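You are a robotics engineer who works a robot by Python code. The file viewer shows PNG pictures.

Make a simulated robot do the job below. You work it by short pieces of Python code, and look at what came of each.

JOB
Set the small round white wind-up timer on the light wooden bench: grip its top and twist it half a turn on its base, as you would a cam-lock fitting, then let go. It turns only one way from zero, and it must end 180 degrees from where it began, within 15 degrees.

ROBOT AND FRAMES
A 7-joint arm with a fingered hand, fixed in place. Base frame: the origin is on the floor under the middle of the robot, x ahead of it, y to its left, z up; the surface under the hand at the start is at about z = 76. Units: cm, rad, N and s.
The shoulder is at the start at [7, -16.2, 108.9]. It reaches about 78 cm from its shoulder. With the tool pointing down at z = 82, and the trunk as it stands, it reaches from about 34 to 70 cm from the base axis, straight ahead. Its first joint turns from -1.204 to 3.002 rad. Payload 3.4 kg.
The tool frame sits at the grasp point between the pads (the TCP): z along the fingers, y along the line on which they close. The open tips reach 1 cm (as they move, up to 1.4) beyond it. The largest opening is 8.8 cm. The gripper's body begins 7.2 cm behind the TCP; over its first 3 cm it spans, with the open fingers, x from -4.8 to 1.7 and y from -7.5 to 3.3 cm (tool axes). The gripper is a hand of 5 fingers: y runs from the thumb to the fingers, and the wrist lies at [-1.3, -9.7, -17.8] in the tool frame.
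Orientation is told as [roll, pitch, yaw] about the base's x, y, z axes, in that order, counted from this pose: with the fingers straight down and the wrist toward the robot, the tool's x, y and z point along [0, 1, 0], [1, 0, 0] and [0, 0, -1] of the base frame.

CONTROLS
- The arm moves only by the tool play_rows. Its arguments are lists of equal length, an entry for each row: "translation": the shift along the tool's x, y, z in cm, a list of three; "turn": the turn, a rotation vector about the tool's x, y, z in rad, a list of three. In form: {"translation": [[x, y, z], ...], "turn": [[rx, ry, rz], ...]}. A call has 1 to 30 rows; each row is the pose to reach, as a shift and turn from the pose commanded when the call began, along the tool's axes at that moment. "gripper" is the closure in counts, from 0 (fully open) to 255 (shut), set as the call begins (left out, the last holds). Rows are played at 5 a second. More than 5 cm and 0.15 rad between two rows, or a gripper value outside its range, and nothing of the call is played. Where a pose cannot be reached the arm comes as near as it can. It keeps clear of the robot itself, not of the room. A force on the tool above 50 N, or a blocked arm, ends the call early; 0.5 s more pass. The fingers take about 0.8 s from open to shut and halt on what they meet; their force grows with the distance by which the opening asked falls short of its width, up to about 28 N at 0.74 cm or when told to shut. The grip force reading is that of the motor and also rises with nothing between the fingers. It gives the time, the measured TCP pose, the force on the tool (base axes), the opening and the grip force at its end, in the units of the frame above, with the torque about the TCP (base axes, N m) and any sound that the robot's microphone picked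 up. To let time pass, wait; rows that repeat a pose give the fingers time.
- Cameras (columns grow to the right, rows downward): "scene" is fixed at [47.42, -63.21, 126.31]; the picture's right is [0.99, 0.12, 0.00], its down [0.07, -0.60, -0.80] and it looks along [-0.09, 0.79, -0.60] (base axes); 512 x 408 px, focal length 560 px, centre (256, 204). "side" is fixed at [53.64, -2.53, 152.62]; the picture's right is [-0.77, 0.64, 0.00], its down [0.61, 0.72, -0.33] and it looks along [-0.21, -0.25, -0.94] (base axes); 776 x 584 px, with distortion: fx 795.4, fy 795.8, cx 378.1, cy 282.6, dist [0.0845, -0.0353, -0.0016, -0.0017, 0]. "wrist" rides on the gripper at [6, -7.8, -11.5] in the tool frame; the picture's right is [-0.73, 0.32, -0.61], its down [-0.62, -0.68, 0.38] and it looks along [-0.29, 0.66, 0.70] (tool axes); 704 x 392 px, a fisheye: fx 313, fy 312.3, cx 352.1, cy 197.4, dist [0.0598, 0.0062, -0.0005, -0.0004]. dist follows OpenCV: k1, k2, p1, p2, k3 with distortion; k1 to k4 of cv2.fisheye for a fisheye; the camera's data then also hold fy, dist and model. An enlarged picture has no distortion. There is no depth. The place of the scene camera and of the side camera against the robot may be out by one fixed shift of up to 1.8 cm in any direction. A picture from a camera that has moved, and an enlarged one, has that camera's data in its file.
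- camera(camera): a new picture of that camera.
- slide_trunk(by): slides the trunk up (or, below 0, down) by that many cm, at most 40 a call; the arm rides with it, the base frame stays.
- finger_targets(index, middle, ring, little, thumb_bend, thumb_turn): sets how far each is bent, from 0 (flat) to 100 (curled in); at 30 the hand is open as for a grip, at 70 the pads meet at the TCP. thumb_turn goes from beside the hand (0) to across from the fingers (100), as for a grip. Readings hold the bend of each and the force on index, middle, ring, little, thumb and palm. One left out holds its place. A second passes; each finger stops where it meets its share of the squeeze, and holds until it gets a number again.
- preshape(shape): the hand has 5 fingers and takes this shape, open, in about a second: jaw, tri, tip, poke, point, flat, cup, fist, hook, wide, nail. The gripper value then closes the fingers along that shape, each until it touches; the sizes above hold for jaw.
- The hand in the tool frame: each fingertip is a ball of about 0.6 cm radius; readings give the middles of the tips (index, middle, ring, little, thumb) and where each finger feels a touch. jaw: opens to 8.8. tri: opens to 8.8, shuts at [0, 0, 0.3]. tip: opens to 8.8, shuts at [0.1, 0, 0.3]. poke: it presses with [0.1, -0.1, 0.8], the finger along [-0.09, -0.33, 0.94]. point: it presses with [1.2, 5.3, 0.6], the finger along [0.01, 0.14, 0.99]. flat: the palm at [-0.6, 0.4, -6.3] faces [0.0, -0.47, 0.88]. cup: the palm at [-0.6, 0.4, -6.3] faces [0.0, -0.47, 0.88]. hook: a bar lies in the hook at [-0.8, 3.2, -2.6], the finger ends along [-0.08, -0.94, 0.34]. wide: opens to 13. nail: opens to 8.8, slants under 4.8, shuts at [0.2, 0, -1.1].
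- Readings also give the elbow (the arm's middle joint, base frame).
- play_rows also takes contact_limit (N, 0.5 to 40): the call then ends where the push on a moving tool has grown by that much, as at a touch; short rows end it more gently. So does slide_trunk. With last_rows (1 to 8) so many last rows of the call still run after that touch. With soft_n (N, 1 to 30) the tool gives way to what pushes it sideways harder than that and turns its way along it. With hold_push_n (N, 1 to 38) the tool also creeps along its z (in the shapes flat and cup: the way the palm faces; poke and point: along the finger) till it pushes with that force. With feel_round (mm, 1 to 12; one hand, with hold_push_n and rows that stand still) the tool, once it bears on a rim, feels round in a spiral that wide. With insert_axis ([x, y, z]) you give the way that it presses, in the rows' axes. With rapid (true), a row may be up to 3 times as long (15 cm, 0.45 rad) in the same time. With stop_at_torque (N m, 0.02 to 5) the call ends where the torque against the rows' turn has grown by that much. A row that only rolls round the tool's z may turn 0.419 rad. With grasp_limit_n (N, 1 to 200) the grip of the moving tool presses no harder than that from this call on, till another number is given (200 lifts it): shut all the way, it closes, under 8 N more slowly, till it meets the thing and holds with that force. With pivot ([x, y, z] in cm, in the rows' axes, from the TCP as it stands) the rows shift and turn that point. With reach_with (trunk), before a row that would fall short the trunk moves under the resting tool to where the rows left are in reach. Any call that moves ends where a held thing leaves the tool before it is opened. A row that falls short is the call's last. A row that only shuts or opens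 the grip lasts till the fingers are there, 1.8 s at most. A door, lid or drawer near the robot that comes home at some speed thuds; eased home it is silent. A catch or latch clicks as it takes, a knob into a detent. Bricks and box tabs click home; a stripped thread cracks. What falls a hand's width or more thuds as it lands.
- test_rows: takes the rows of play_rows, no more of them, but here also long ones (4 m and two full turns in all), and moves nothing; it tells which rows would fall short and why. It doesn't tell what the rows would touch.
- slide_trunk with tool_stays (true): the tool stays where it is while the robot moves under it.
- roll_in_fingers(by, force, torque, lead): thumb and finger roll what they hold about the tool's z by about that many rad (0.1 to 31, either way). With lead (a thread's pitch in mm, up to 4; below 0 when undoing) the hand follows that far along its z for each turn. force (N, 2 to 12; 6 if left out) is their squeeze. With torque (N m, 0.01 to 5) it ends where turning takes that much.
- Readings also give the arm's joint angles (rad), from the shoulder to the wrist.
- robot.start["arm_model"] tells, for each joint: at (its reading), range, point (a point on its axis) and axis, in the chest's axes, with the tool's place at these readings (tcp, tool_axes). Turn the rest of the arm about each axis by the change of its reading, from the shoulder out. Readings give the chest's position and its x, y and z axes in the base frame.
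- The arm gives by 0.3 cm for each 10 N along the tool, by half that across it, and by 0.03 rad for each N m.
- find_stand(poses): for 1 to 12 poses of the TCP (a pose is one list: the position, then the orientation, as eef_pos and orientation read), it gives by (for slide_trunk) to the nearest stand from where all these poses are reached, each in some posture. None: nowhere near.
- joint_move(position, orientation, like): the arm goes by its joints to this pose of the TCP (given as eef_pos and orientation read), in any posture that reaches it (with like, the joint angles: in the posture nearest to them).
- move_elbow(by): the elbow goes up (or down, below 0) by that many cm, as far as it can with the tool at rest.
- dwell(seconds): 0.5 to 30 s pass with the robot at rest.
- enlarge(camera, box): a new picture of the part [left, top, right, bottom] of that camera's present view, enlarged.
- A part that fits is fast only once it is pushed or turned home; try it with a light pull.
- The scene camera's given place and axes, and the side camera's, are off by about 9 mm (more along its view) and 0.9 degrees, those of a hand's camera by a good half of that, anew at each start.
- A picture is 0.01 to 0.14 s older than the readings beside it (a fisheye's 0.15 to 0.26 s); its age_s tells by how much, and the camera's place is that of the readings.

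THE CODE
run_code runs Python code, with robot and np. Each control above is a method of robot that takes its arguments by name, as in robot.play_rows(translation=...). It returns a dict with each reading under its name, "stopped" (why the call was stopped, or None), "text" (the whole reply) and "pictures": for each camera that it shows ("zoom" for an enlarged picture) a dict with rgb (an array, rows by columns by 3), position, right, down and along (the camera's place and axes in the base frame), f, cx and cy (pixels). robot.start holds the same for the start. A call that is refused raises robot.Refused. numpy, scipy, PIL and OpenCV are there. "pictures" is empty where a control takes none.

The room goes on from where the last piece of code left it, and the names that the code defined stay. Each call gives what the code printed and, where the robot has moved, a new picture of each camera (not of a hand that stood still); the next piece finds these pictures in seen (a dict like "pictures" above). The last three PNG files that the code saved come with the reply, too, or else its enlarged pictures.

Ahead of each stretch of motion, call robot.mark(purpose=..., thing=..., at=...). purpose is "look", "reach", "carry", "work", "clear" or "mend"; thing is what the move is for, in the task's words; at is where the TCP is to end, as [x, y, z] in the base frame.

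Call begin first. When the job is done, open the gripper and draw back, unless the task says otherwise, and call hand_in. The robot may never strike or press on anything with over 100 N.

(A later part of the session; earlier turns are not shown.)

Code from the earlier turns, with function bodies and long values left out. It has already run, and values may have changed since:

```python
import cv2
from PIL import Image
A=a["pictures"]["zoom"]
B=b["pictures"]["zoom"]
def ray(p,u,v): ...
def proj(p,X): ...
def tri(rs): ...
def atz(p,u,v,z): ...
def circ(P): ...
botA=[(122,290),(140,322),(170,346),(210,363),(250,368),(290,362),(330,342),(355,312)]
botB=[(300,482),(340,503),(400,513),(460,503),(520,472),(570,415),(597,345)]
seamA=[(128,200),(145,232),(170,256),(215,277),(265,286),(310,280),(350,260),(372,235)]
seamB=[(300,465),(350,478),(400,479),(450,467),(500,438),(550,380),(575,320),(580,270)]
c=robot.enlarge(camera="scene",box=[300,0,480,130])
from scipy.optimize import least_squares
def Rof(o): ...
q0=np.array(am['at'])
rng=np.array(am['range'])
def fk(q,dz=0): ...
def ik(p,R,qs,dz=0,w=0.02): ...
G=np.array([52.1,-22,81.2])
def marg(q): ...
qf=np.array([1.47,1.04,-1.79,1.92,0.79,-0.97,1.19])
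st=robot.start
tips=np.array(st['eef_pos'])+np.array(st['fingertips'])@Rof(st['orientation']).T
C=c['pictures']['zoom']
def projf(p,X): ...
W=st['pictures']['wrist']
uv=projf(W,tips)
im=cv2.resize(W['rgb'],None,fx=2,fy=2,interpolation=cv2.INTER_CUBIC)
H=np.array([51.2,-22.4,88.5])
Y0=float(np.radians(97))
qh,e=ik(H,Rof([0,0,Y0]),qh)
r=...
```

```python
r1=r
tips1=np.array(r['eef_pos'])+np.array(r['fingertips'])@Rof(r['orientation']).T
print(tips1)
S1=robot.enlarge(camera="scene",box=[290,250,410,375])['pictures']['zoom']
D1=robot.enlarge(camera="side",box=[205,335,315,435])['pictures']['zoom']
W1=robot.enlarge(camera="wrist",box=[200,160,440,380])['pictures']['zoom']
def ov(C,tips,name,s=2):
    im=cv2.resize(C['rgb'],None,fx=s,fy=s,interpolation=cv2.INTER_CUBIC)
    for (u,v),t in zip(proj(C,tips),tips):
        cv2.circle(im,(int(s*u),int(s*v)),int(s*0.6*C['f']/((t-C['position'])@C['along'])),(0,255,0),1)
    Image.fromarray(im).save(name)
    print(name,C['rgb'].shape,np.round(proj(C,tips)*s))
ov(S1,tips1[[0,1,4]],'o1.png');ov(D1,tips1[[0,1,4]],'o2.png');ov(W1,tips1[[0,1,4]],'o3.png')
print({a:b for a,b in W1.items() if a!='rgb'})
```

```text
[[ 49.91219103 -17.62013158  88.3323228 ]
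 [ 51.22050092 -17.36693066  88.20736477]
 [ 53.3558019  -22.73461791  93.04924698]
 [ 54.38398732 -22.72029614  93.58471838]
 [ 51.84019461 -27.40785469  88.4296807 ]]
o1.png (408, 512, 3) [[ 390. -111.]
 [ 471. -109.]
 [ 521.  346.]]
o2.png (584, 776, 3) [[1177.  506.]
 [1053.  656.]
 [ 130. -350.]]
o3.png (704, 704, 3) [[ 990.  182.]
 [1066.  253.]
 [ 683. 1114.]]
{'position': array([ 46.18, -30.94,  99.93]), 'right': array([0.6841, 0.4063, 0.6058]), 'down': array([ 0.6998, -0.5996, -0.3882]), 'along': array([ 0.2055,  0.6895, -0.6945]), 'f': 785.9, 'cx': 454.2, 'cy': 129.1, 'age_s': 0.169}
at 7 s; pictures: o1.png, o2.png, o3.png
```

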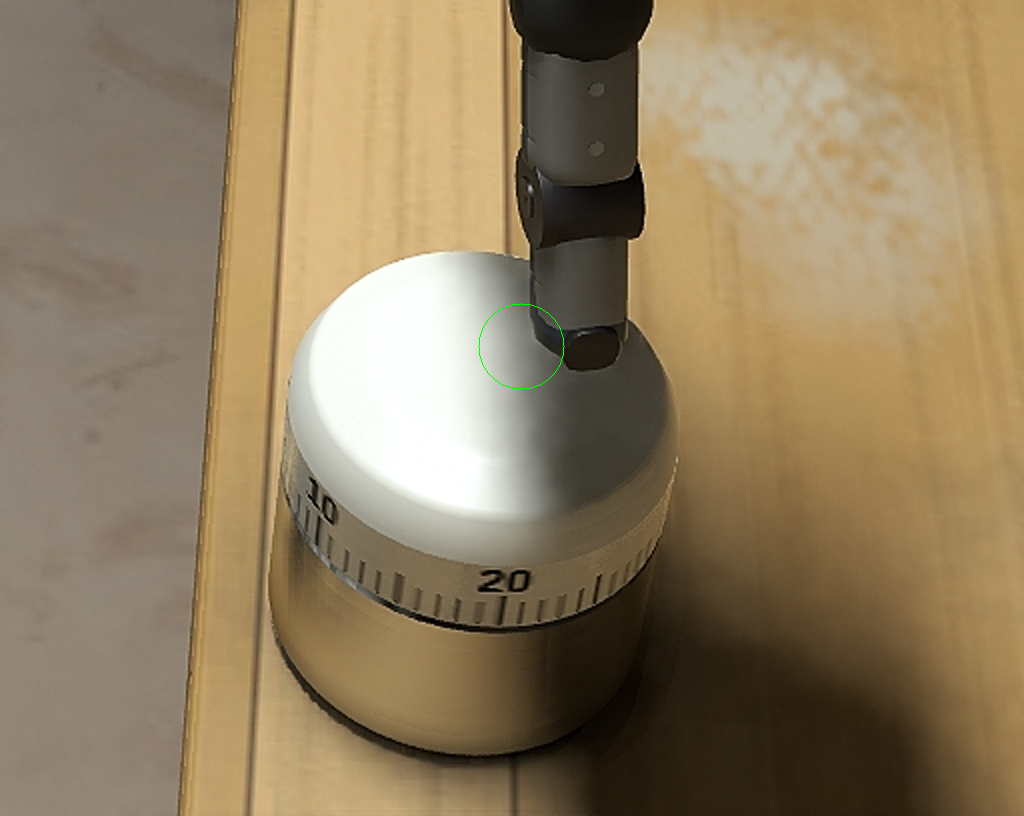

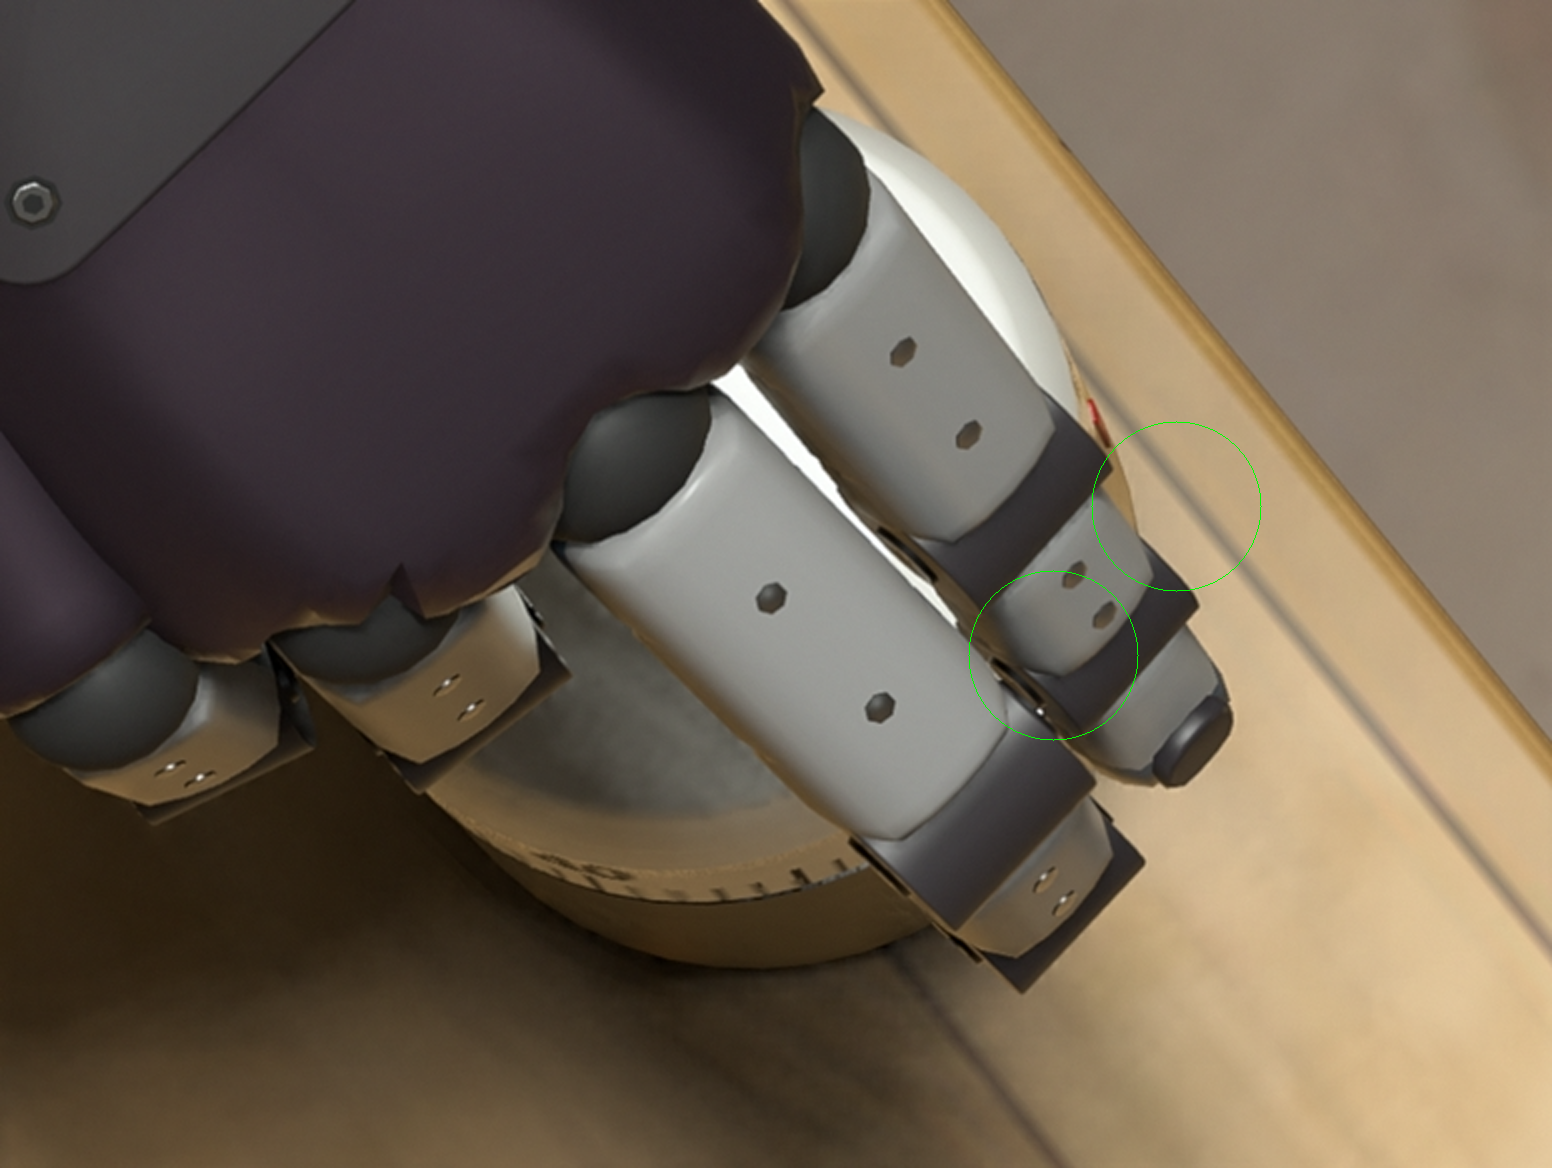

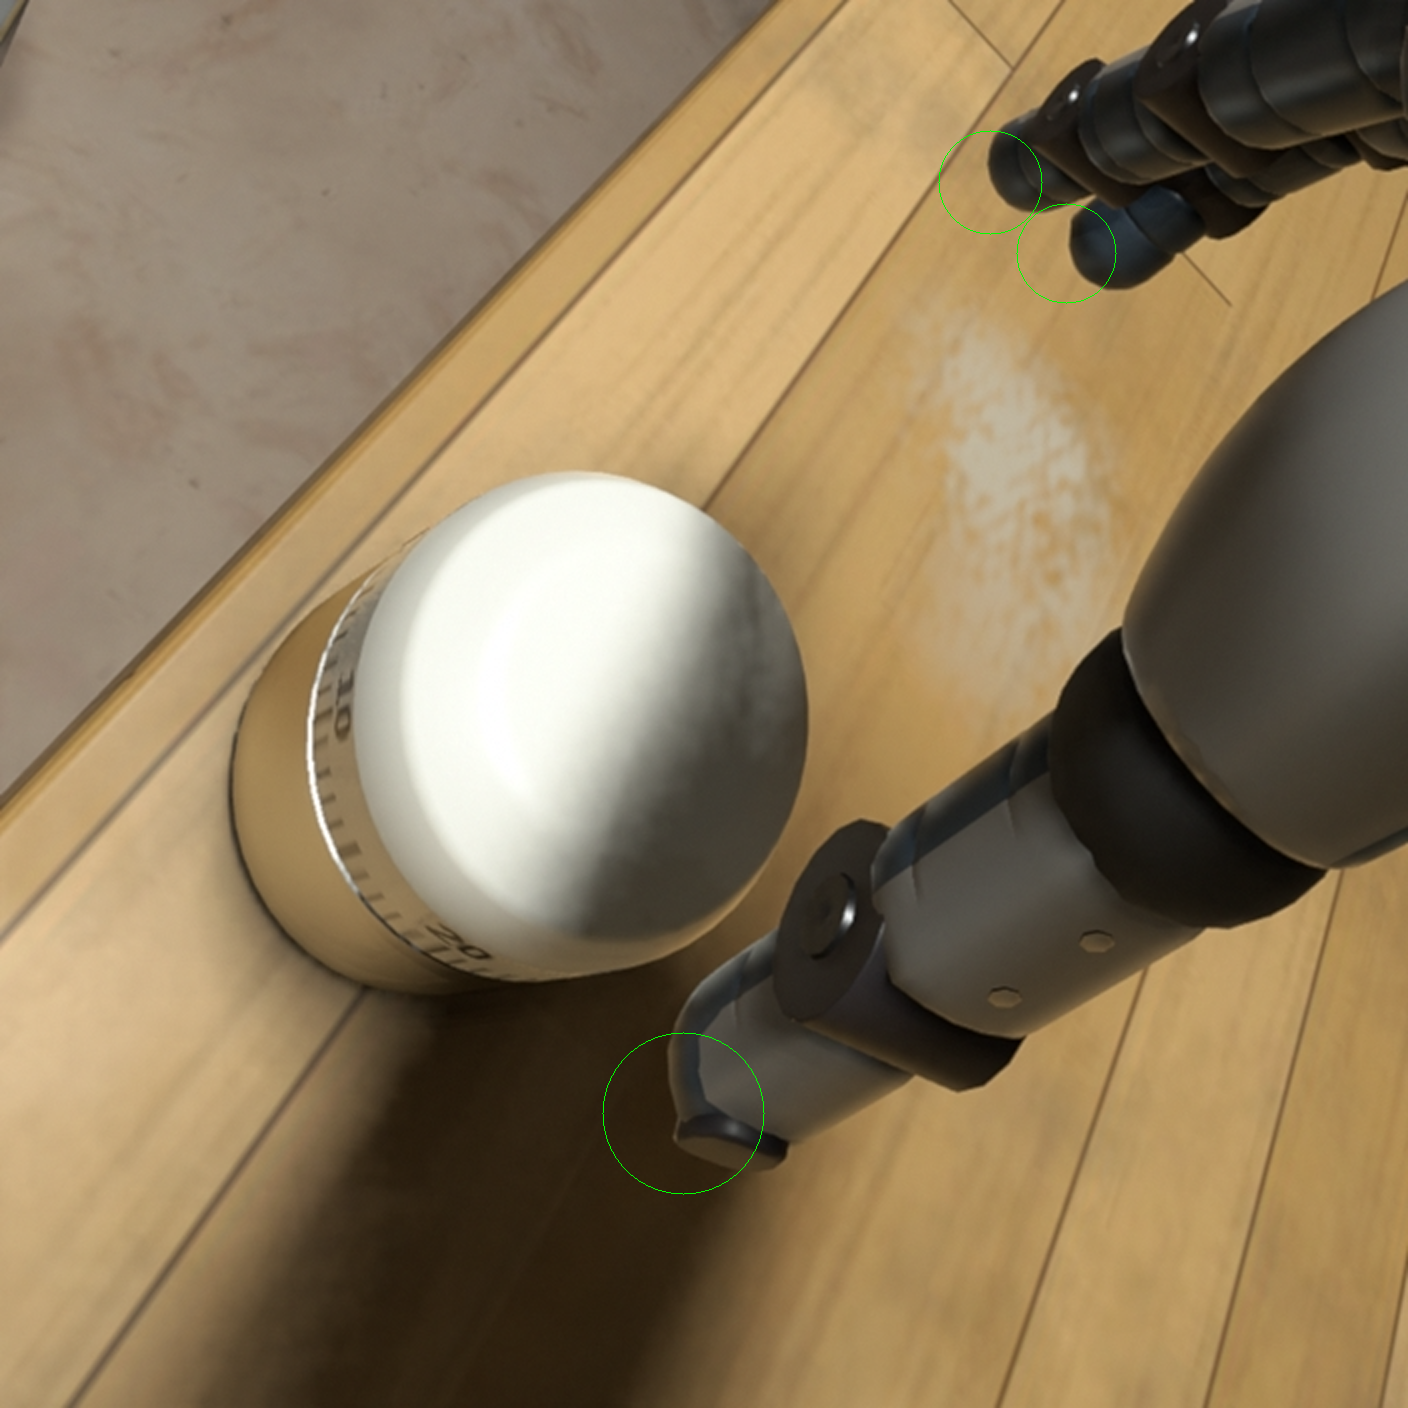

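```python
def corr(C,obs):
    def f(s):
        p=dict(C);p['position']=C['position']+s
        return np.r_[np.concatenate([(proj(p,X)[0]-np.array(uv))*((X-C['position'])@C['along'])/C['f'] for X,uv in obs])/0.08,s/0.8]
    s=least_squares(f,np.zeros(3));print(np.round(s.x,2),np.round(s.fun,1));return s.x
sS=corr(S1,[(tips1[4],(578/2,312/2))])
sD=corr(D1,[(tips1[0],(1150/2,705/2))])
sW=corr(W1,[(tips1[0],(1035/2,165/2)),(tips1[1],(1118/2,243/2)),(tips1[4],(745/2,1068/2))])
def sh(C,s):
    p=dict(C);p['position']=C['position']+s;return p
Ac,Bc,Wc=sh(A,sS),sh(B,sD),sh(W1,sW)
botW=np.array([(243,705),(232,770),(240,850),(275,925),(330,972),(400,994)])/2
seamW=np.array([(365,582),(330,640),(311,720),(316,810),(350,885),(410,943),(480,975)])/2
def fit(sets):
    def f(x):
        o=[]
        for C,bot,seam in sets:
            o+=[np.linalg.norm(atz(C,*q,x[2])[:2]-x[:2])-x[4] for q in bot]
            o+=[np.linalg.norm(atz(C,*q,x[3])[:2]-x[:2])-x[5] for q in seam]
        return o
    s=least_squares(f,[51,-22.5,76,79.5,3.1,3.1]);print(np.round(s.x,2),np.round(np.std(s.fun),3));return s.x
fit([(Ac,botA,seamA),(Bc,botB,seamB)])
fit([(Wc,botW,seamW),(Bc,botB,seamB)])
x=fit([(Ac,botA,seamA),(Bc,botB,seamB),(Wc,botW,seamW)])
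print(tri([ray(Ac,260,120),ray(Bc,362,254),ray(Wc,605/2,705/2)]))
for z in (79,79.5,80): print(z,circ([atz(Ac,*q,z) for q in seamA]),circ([atz(Bc,*q,z) for q in seamB]),circ([atz(Wc,*q,z) for q in seamW]))
# profile overlay
im=cv2.resize(A['rgb'],None,fx=2,fy=2,interpolation=cv2.INTER_CUBIC)
t=np.linspace(0,2*np.pi,90)
for h in (x[2],x[3],x[3]+1,x[3]+1.5,x[3]+2):
    for u,v in proj(Ac,np.c_[x[0]+x[5]*np.cos(t),x[1]+x[5]*np.sin(t),0*t+h]):
        cv2.circle(im,(int(2*u),int(2*v)),1,(255,0,0),-1)
Image.fromarray(im).save('o1.png')
```

```text
[-0.73 -0.33 -0.42] [-0.1  0.1 -0.9 -0.4 -0.5]
[-0.99 -0.92  0.24] [ 0.  -0.2 -1.2 -1.2  0.3]
[-0.27 -0.47 -0.25] [ 0.1  0.3 -1.3 -0.8  1.2  0.6 -0.3 -0.6 -0.3]
[ 51.23 -22.97  76.69  79.87   3.11   3.14] 0.043
[ 51.26 -22.83  77.    79.99   3.06   3.05] 0.038
[ 51.26 -22.82  76.28  79.48   2.95   2.98] 0.075
(array([ 51.21144583, -22.95040321,  82.06957546]), [np.float64(0.051816177259244645), np.float64(0.08932704991165301), np.float64(0.10221486910498767)])
79 (array([ 51.30413818, -22.17849056]), np.float64(3.217099974579793)) (array([ 51.27432786, -23.14148312]), np.float64(3.125717971727355)) (array([ 51.43107893, -22.42288916]), np.float64(3.1395056984754532))
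79.5 (array([ 51.25489506, -22.61960708]), np.float64(3.182793058635098)) (array([ 51.28364861, -23.00822244]), np.float64(3.104559651360193)) (array([ 51.29745656, -22.64014795]), np.float64(3.063581622402052))
80 (array([ 51.20565194, -23.06072361]), np.float64(3.148486142691989)) (array([ 51.29296937, -22.87496175]), np.float64(3.083401330991897)) (array([ 51.16383419, -22.85740673]), np.float64(2.987657546328798))
at 7 s; pictures: o1.png
```

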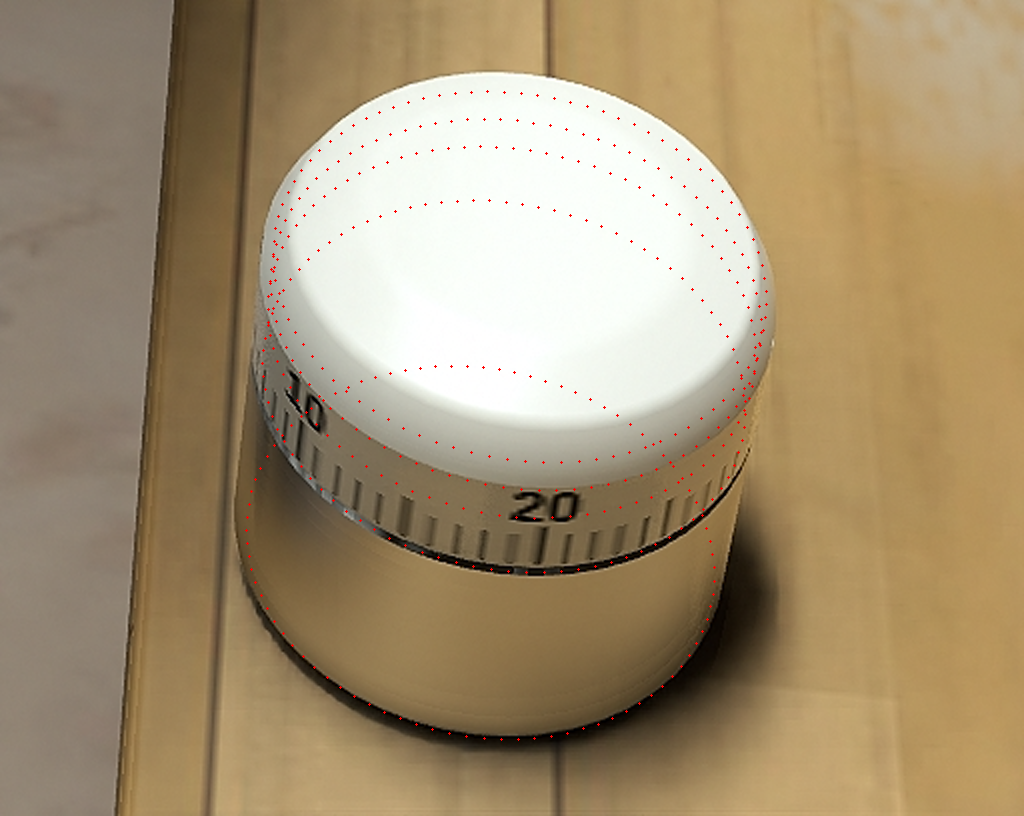

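```python
G=np.array([51.25,-22.85,81.1])
Rc=Rof([0,0,Y0])
d=Rc.T@(G-H)
n=7;s=np.arange(1,n+1)/n;e=0.5-0.5*np.cos(np.pi*s);el=np.clip(e*1.5,0,1)
T=np.c_[d[0]*el,d[1]*el,d[2]*e]
robot.mark(purpose="reach",thing="timer top",at=G.tolist())
r=robot.play_rows(translation=T.tolist(),turn=[[0,0,0]]*n);print(r['text'])
tips2=np.array(r['eef_pos'])+np.array(r['fingertips'])@Rof(r['orientation']).T
print(tips2)
S2=robot.enlarge(camera="scene",box=[290,280,400,385])['pictures']['zoom']
W2=robot.enlarge(camera="wrist",box=[220,140,470,390])['pictures']['zoom']
print(robot.test_rows(translation=[[0,0,0]]*20,turn=[[0,0,float(np.radians(190)*(i+1)/20)] for i in range(20)])['text'])
```

```text
t: 8.6
eef_pos: [51.32, -22.82, 81.08]
orientation: [0.004, -0.004, 1.694]
ft_force: [-0.6, -0.4, -0.4]
moment: [0.0, -0.01, 0.02]
width: 8.63
gripper_force: 0.1
shape: tri
bend: [31.0, 30.0, 95.0, 96.0, 30.0, 97.0]
finger forces: [0.1, 0.0, 0.1, 0.0, 0.0, 0.0]
fingertips: [[0.68, 4.9, 0.18], [-0.65, 4.99, 0.3], [-2.09, -0.58, -4.57], [-3.11, -0.69, -5.11], [-0.03, -5.05, 0.04]]
joint angles: [1.538, 0.84, -1.937, 1.187, 2.403, -1.159, -1.644]
elbow: [29.68, -37.31, 108.19]
joints allow a turn about the tool's z of: [0.873, -0.349]
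trunk travel left (down, up): [-58.2, 35.8]
chest position: [0.13, -0.23, 109.79]
chest axes: [[1.0, 0.0, -0.0009], [0.0, 1.0, 0.0021], [0.0009, -0.0021, 1.0]]
[[ 50.04219103 -18.04013158  80.9223228 ]
 [ 51.35050092 -17.78693066  80.79736477]
 [ 53.4858019  -23.15461791  85.63924698]
 [ 54.51398732 -23.14029614  86.17471838]
 [ 51.97019461 -27.82785469  81.0196807 ]]
every row is in reach
fingertips at the last pose, as now bent (base frame): [[51.7, -27.8, 80.9], [50.3, -27.8, 80.8], [49.2, -22.1, 85.7], [48.2, -22.0, 86.3], [51.5, -17.9, 81.0]]
at 9 s; pictures: scene, wrist, side, 018_zoom.png, 019_zoom.png
```

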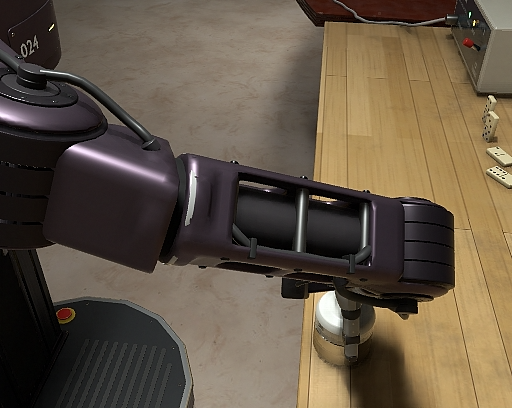

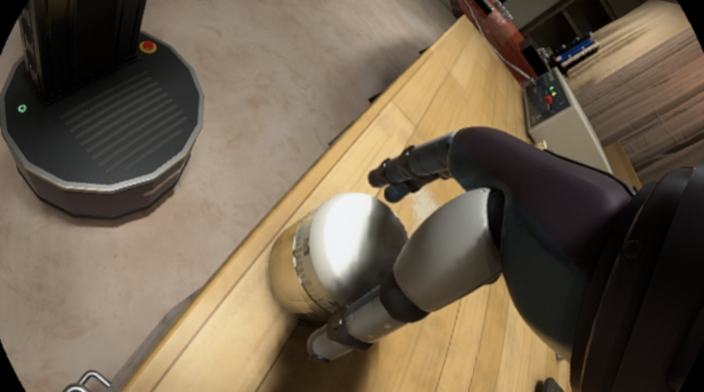

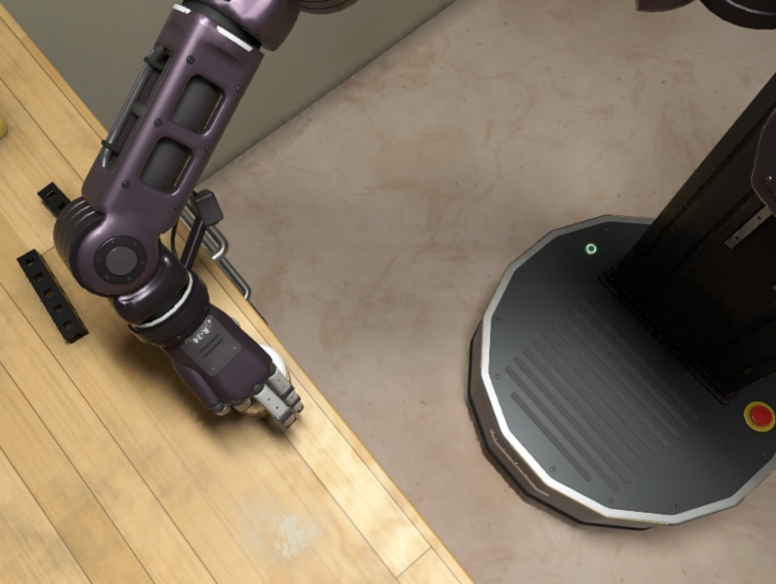

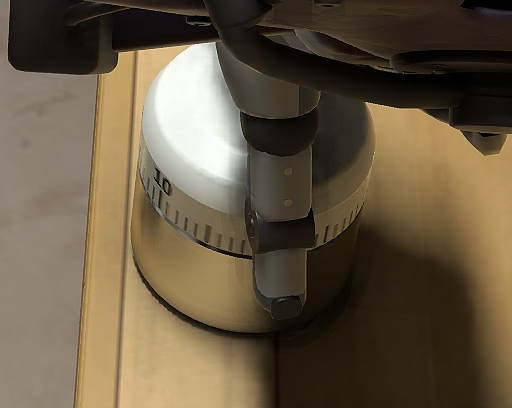

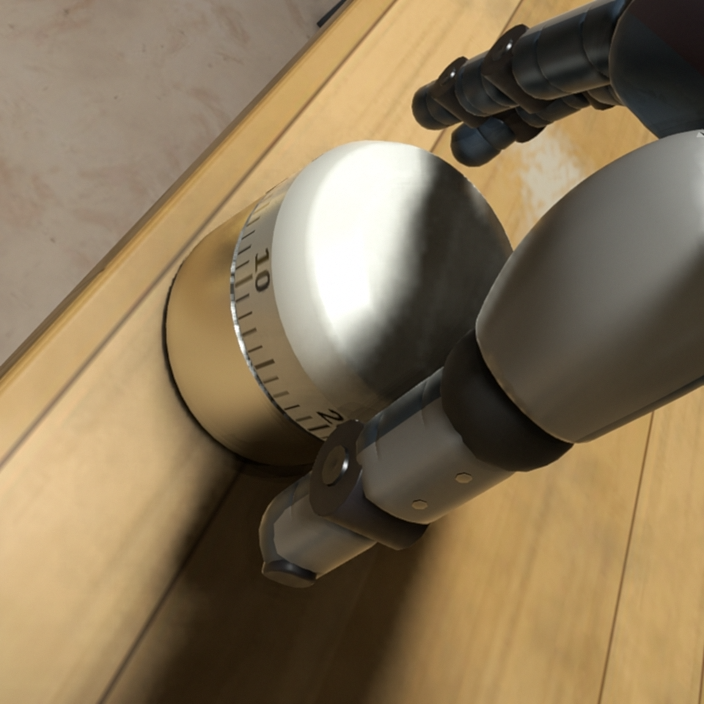

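```python
r2=r
W2c=sh(W2,sW)
botW2=[(176,275),(165,315),(168,360),(185,403),(215,440),(250,462)]
seamW2=[(256,208),(238,245),(232,290),(239,340),(258,385),(290,420),(320,438)]
fit([(Wc,botW,seamW),(W2c,botW2,seamW2)])
for z in (79,79.5,80): print(z,circ([atz(W2c,*q,z) for q in seamW2]))
x=fit([(Ac,botA,seamA),(Bc,botB,seamB),(Wc,botW,seamW),(W2c,botW2,seamW2)])
# tick angles
def ang(C,u,v,z,c): 
    P=atz(C,u,v,z);return np.degrees(np.arctan2(P[1]-c[1],P[0]-c[0]))%360
cA,_=circ([atz(Ac,*q,79.7) for q in seamA]);cB,_=circ([atz(Bc,*q,79.7) for q in seamB])
print('20 tick',ang(Ac,270,282,79.7,cA),'10 tick',ang(Ac,148,233,79.7,cA),'mark',ang(Bc,577,232,79.7,cB))
```

```text
[ 51.25 -22.83  76.76  79.77   3.     2.98] 0.039
79 (array([ 51.5838214 , -22.38838862]), np.float64(3.085072206969934))
79.5 (array([ 51.37648394, -22.74361397]), np.float64(2.9695722624569307))
80 (array([ 51.16914648, -23.09883933]), np.float64(2.8540723179444294))
[ 51.29 -22.81  76.28  79.51   2.94   2.97] 0.083
20 tick 278.01819263447953 10 tick 217.01959524655686 mark 156.40479406549463
at 9 s; pictures: none, as the robot has not moved
```

```python
robot.mark(purpose="reach",thing="timer top",at=G.tolist())
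r=robot.play_rows(translation=[[0,0,0]],turn=[[0,0,0]],gripper=255,grasp_limit_n=20);print(r['text'])
r3=r
print(np.array(r['eef_pos'])+np.array(r['fingertips'])@Rof(r['orientation']).T)
S3=robot.enlarge(camera="scene",box=[290,280,400,385])['pictures']['zoom']
W3=robot.enlarge(camera="wrist",box=[220,140,470,390])['pictures']['zoom']
```

```text
t: 10.6
eef_pos: [51.19, -22.93, 81.11]
orientation: [0.004, -0.004, 1.694]
ft_force: [0.4, 0.2, -0.4]
mean force: [-0.03, -0.09, 0.09]
moment: [-0.04, 0.01, 0.0]
width: 5.33
gripper_force: 19.6
shape: tri
bend: [45.0, 44.0, 98.0, 99.0, 48.0, 99.0]
finger forces: [9.7, 9.2, 0.0, 0.0, 19.6, 0.0]
fingertips: [[0.79, 3.42, 0.26], [-0.81, 3.35, 0.28], [-2.07, -0.64, -4.97], [-2.97, -0.74, -5.53], [0.03, -3.31, 0.26]]
touch: [[0.71, 3.11, 0.29], [-0.76, 3.02, 0.28], -, -, [-0.03, -3.0, 0.33]]
joint angles: [1.536, 0.84, -1.936, 1.187, 2.402, -1.157, -1.642]
elbow: [29.39, -37.4, 108.1]
joints allow a turn about the tool's z of: [0.873, -0.349]
trunk travel left (down, up): [-58.2, 35.8]
chest position: [0.14, -0.23, 109.79]
chest axes: [[1.0, -0.0001, -0.001], [0.0001, 1.0, 0.0021], [0.001, -0.0021, 1.0]]
[[ 49.98454805 -19.632143    80.86684409]
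 [ 51.5809174  -19.5048909   80.84016448]
 [ 53.34511166 -23.32801201  86.06908058]
 [ 54.25306818 -23.31858453  86.62507166]
 [ 51.56583778 -26.21766691  80.83688419]]
at 11 s; pictures: scene, wrist, side, 023_zoom.png, 024_zoom.png
```

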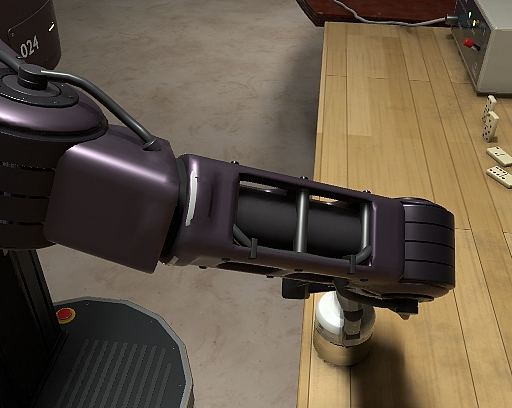

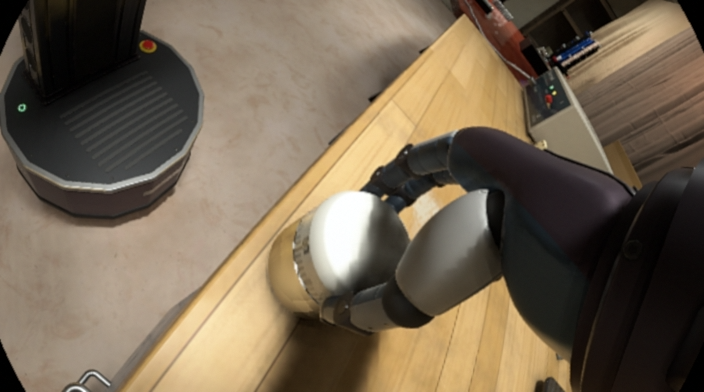

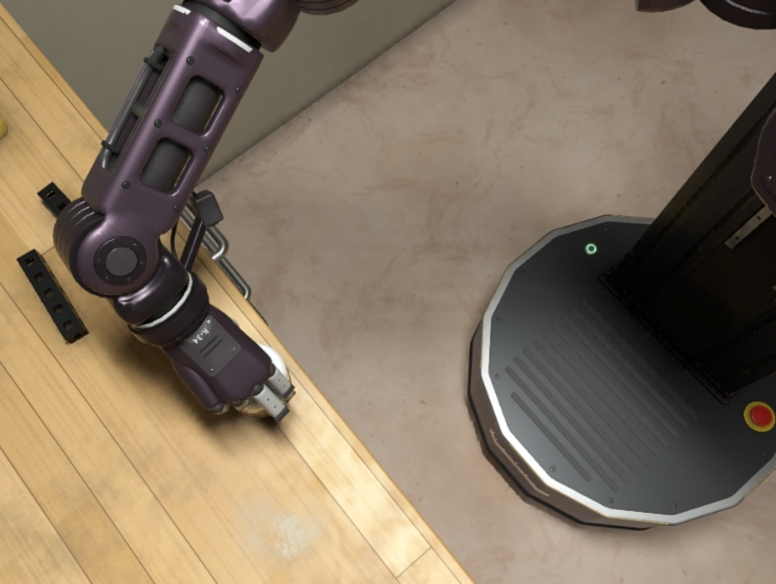

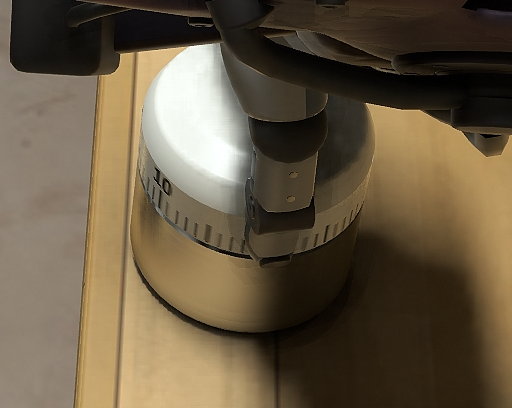

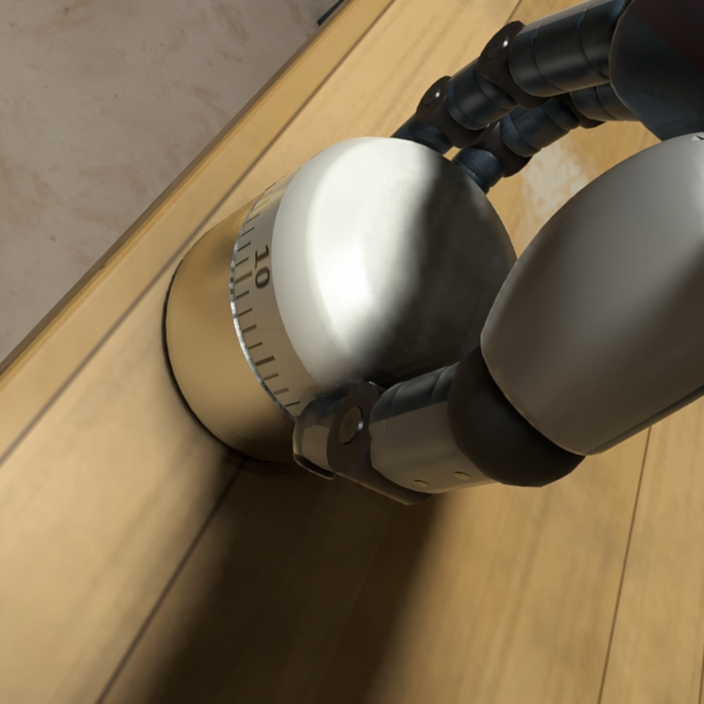

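```python
robot.mark(purpose="work",thing="timer top",at=G.tolist())
angs=np.radians([0,0,0,2,6,12,18,24,28,30])
r=robot.play_rows(translation=[[0,0,0]]*len(angs),turn=[[0,0,float(t)] for t in angs],hold_push_n=8,stop_at_torque=0.5);print(r['text'])
r4=r
S4=robot.enlarge(camera="scene",box=[290,280,400,385])['pictures']['zoom']
W4=robot.enlarge(camera="wrist",box=[220,140,470,390])['pictures']['zoom']
```

```text
t: 13.0
eef_pos: [51.29, -22.8, 81.06]
orientation: [0.003, -0.004, 1.173]
ft_force: [0.1, -1.9, 7.4]
moment: [-0.05, 0.06, 0.01]
width: 5.1
gripper_force: 19.5
shape: tri
bend: [45.0, 45.0, 100.0, 100.0, 49.0, 99.0]
finger forces: [9.8, 9.2, 0.0, 0.0, 19.9, 0.0]
fingertips: [[0.8, 3.4, 0.43], [-0.81, 3.35, 0.28], [-2.14, -0.48, -5.49], [-3.16, -0.51, -6.0], [0.02, -3.39, 0.33]]
touch: [[0.7, 3.0, 0.34], [-0.57, 3.09, 0.36], -, -, [-0.08, -2.99, 0.27]]
joint angles: [1.6, 0.993, -2.014, 1.489, 2.243, -0.728, -1.07]
elbow: [26.11, -40.43, 109.0]
joints allow a turn about the tool's z of: [0.349, -0.873]
trunk travel left (down, up): [-58.2, 35.8]
chest position: [-0.01, -0.18, 109.89]
chest axes: [[1.0, 0.0, 0.0001], [0.0, 1.0, 0.002], [-0.0001, -0.002, 1.0]]
at 13 s; pictures: scene, wrist, side, 027_zoom.png, 028_zoom.png
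```

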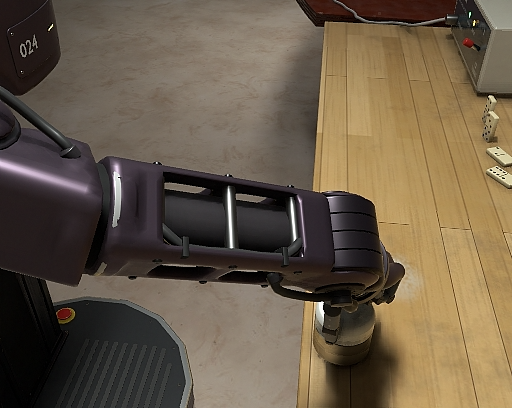

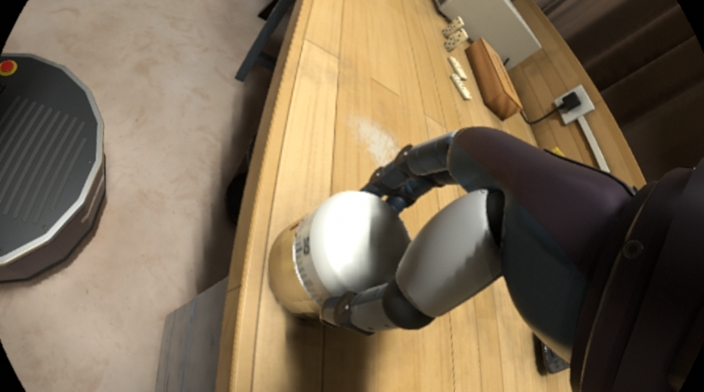

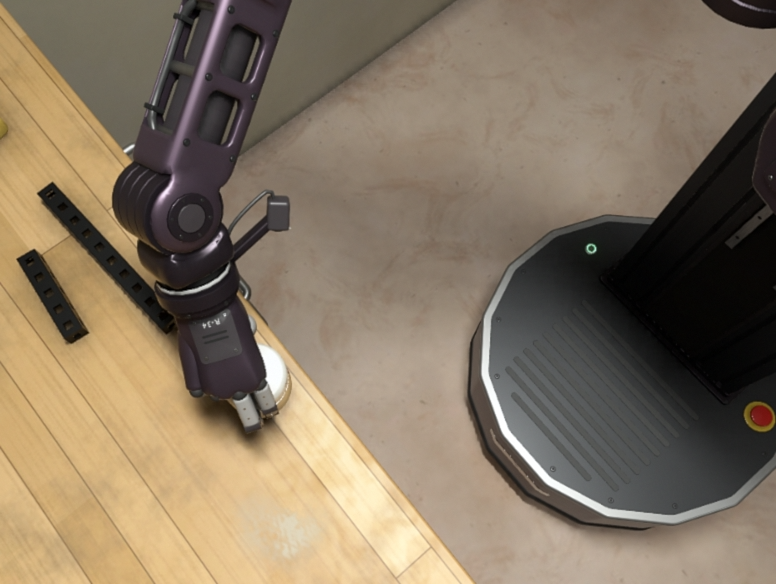

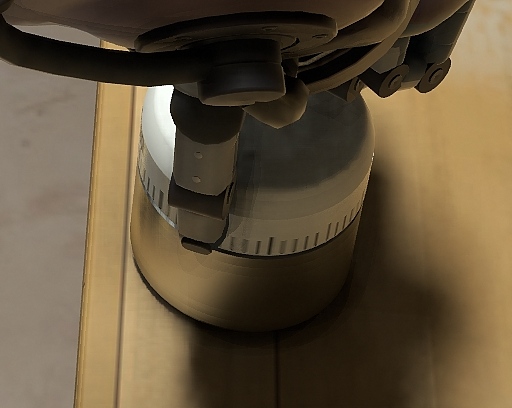

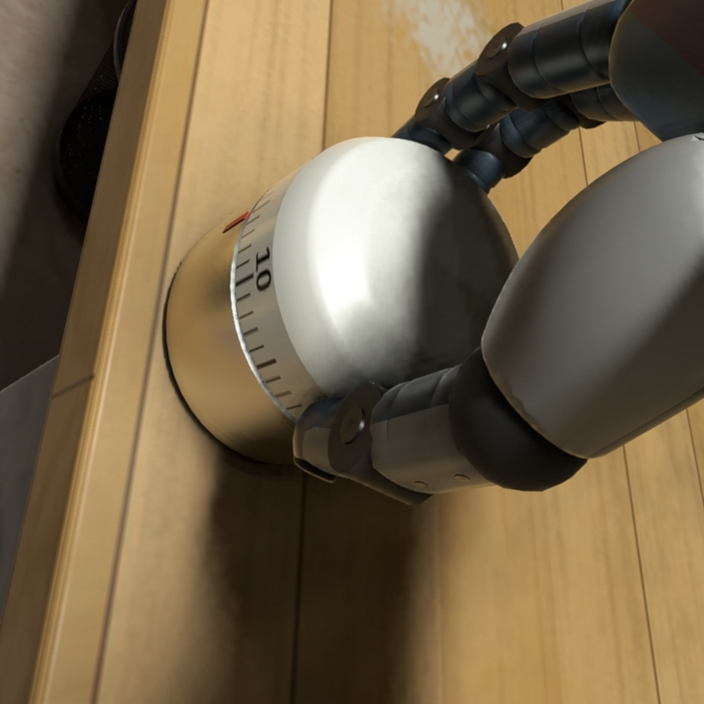

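```python
robot.mark(purpose="work",thing="timer top",at=G.tolist())
v=np.r_[0.35,0.7,np.ones(16),0.7,0.35];angs=np.radians(151.5)*np.cumsum(v)/v.sum()
r=robot.play_rows(translation=[[0,0,0]]*len(angs),turn=[[0,0,float(t)] for t in angs],hold_push_n=8,stop_at_torque=0.5);print(r['text'])
r5=r
S5=robot.enlarge(camera="scene",box=[290,280,400,385])['pictures']['zoom']
D5=robot.enlarge(camera="side",box=[205,330,305,430])['pictures']['zoom']
W5=robot.enlarge(camera="wrist",box=[220,140,470,390])['pictures']['zoom']
```

```text
t: 17.8
eef_pos: [51.27, -22.75, 80.83]
orientation: [0.005, 0.003, -1.476]
ft_force: [0.2, 2.2, 7.4]
moment: [-0.05, -0.04, 0.0]
width: 5.05
gripper_force: 20.3
shape: tri
bend: [45.0, 45.0, 100.0, 100.0, 50.0, 99.0]
finger forces: [9.6, 8.8, 0.0, 0.0, 19.4, 0.0]
fingertips: [[0.83, 3.31, 0.27], [-0.81, 3.35, 0.28], [-2.23, -0.35, -5.49], [-3.16, -0.51, -6.0], [0.05, -3.39, 0.26]]
touch: [[0.73, 2.98, 0.3], [-0.7, 3.17, 0.32], -, -, [0.02, -3.0, 0.31]]
joint angles: [1.806, 0.485, -2.358, 1.62, 1.395, -1.435, 2.613]
elbow: [34.96, -29.17, 114.53]
joints allow a turn about the tool's z of: [0.524, -1.745]
trunk travel left (down, up): [-58.2, 35.8]
chest position: [-0.06, -0.06, 109.84]
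chest axes: [[1.0, 0.0, -0.0001], [0.0, 1.0, 0.0009], [0.0001, -0.0009, 1.0]]
at 18 s; pictures: scene, wrist, side, 031_zoom.png, 032_zoom.png, 033_zoom.png
```

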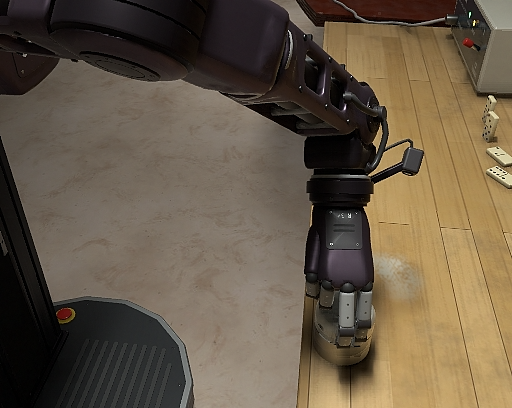

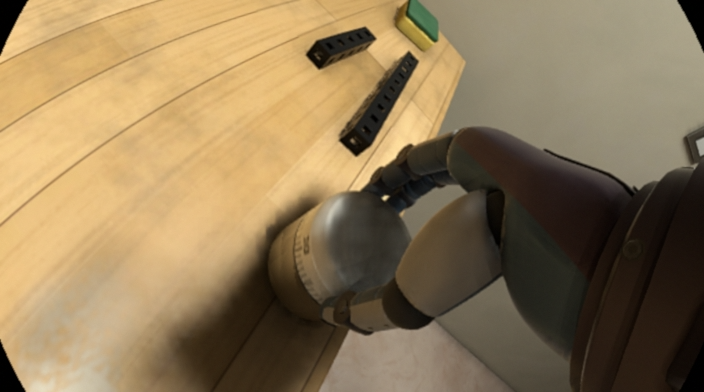

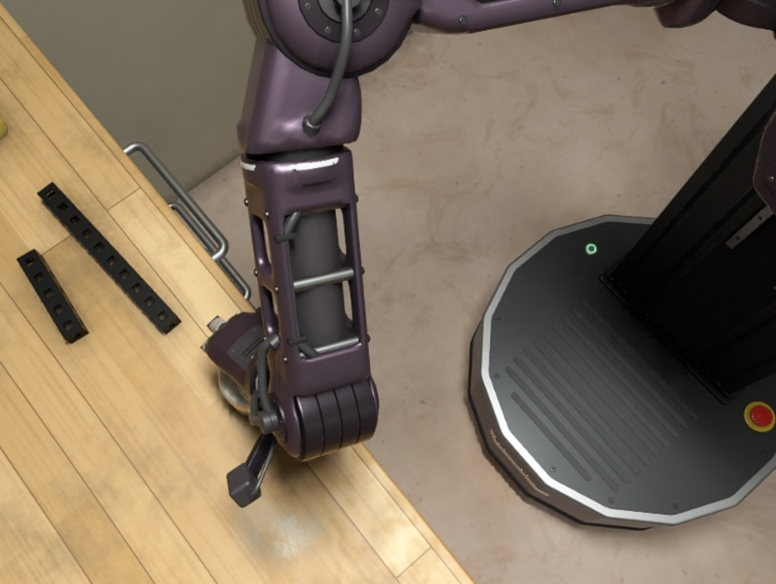

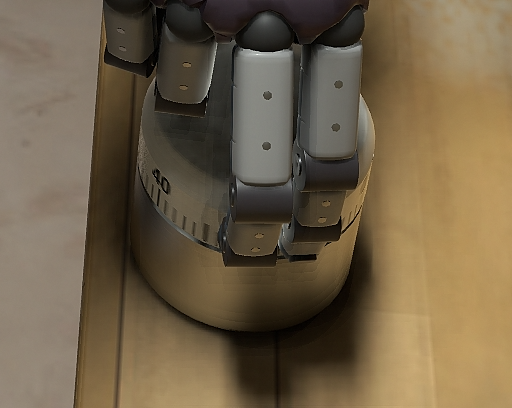

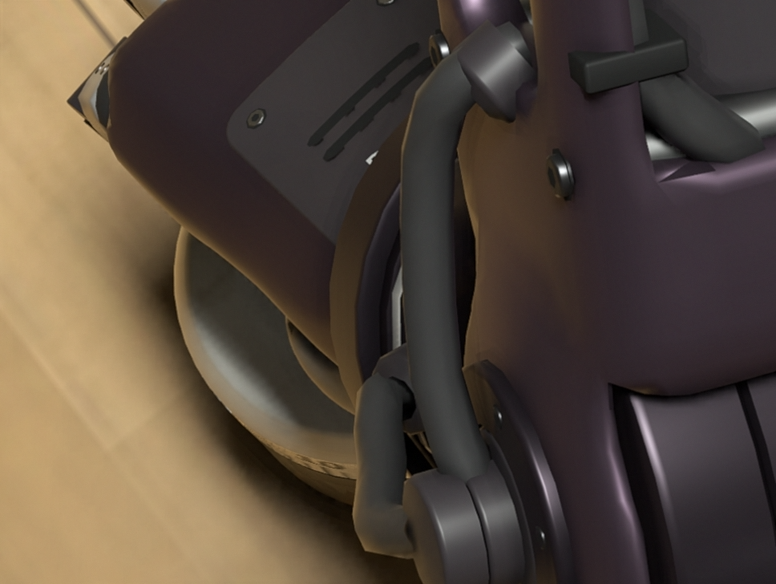

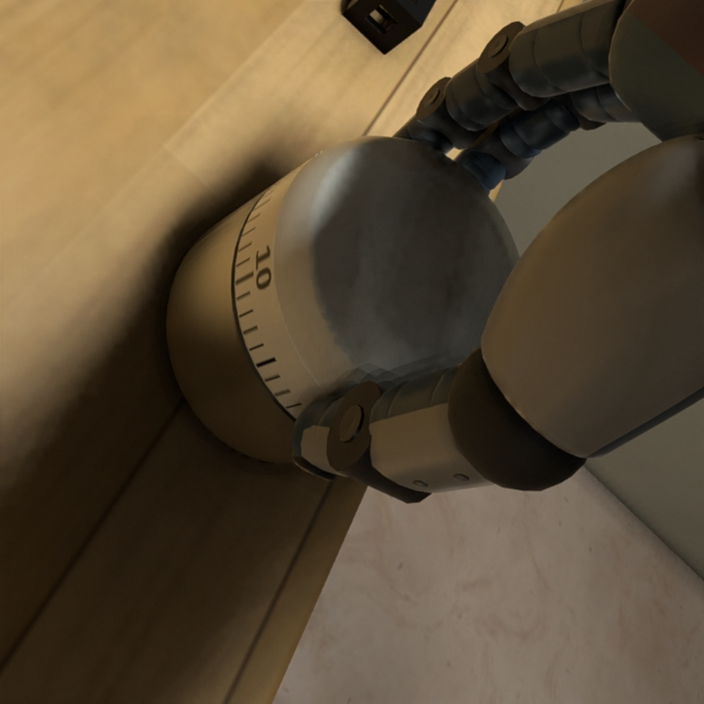

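```python
Yc=Y0-np.radians(181.5);Rc=Rof([0,0,Yc]);Pc=np.array([51.25,-22.85,80.65])
E=np.array([48.5,-27,93.0]);n=12
s=np.arange(1,n+1)/n
ez=np.sin(np.pi/2*s)**1.5;sl=np.clip((s-0.25)/0.75,0,1);el=0.5-0.5*np.cos(np.pi*sl)
D=np.c_[(E-Pc)[0]*el,(E-Pc)[1]*el,(E-Pc)[2]*ez]
T=[[0,0,0]]+(D@Rc).tolist()
ya=-np.radians(60)*(0.5-0.5*np.cos(np.pi*s))
U=[[0,0,0]]+[[0,0,float(t)] for t in ya]
print(np.round(D,1),np.round(np.diff(ya),2))
t=robot.test_rows(translation=T,turn=U)['text'];print(t)
if t.startswith('every row'):
    robot.mark(purpose="clear",thing="timer",at=E.tolist())
    r=robot.play_rows(translation=T,turn=U,gripper=0);print(r['text'])
    S6=robot.enlarge(camera="scene",box=[300,280,390,375])['pictures']['zoom']
    D6=robot.enlarge(camera="side",box=[205,330,305,430])['pictures']['zoom']
```

```text
[[-0.  -0.   0.6]
 [-0.  -0.   1.6]
 [-0.  -0.   2.9]
 [-0.1 -0.1  4.4]
 [-0.3 -0.5  5.9]
 [-0.7 -1.   7.3]
 [-1.1 -1.7  8.7]
 [-1.6 -2.4 10. ]
 [-2.1 -3.1 11. ]
 [-2.4 -3.7 11.7]
 [-2.7 -4.  12.2]
 [-2.8 -4.1 12.3]] [-0.05 -0.08 -0.11 -0.13 -0.14 -0.14 -0.13 -0.11 -0.08 -0.05 -0.02]
every row is in reach
fingertips at the last pose, as now bent (base frame): [[51.8, -27.7, 92.6], [51.2, -29.2, 92.6], [47.3, -28.8, 98.4], [46.7, -29.6, 98.8], [45.4, -25.5, 92.6]]
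t: 26.5
eef_pos: [48.41, -27.0, 92.92]
orientation: [0.001, 0.0, -0.426]
ft_force: [-0.5, 0.4, 0.2]
moment: [0.01, 0.02, 0.0]
width: 7.94
gripper_force: 0.2
shape: tri
bend: [31.0, 30.0, 95.0, 96.0, 36.0, 97.0]
finger forces: [0.0, 0.1, 0.0, 0.1, 0.1, 0.1]
fingertips: [[0.84, 4.92, 0.19], [-0.73, 4.98, 0.41], [-2.1, -0.57, -4.66], [-3.1, -0.65, -5.22], [-0.04, -5.05, 0.09]]
joint angles: [2.213, 1.061, -2.337, 2.126, 1.047, -1.19, 1.59]
elbow: [21.68, -42.13, 118.29]
joints allow a turn about the tool's z of: [0.873, -2.269]
trunk travel left (down, up): [-58.4, 35.6]
chest position: [0.0, -0.27, 109.78]
chest axes: [[1.0, 0.0, -0.0005], [0.0, 1.0, 0.002], [0.0005, -0.002, 1.0]]
at 27 s; pictures: scene, wrist, side, 037_zoom.png, 038_zoom.png
```

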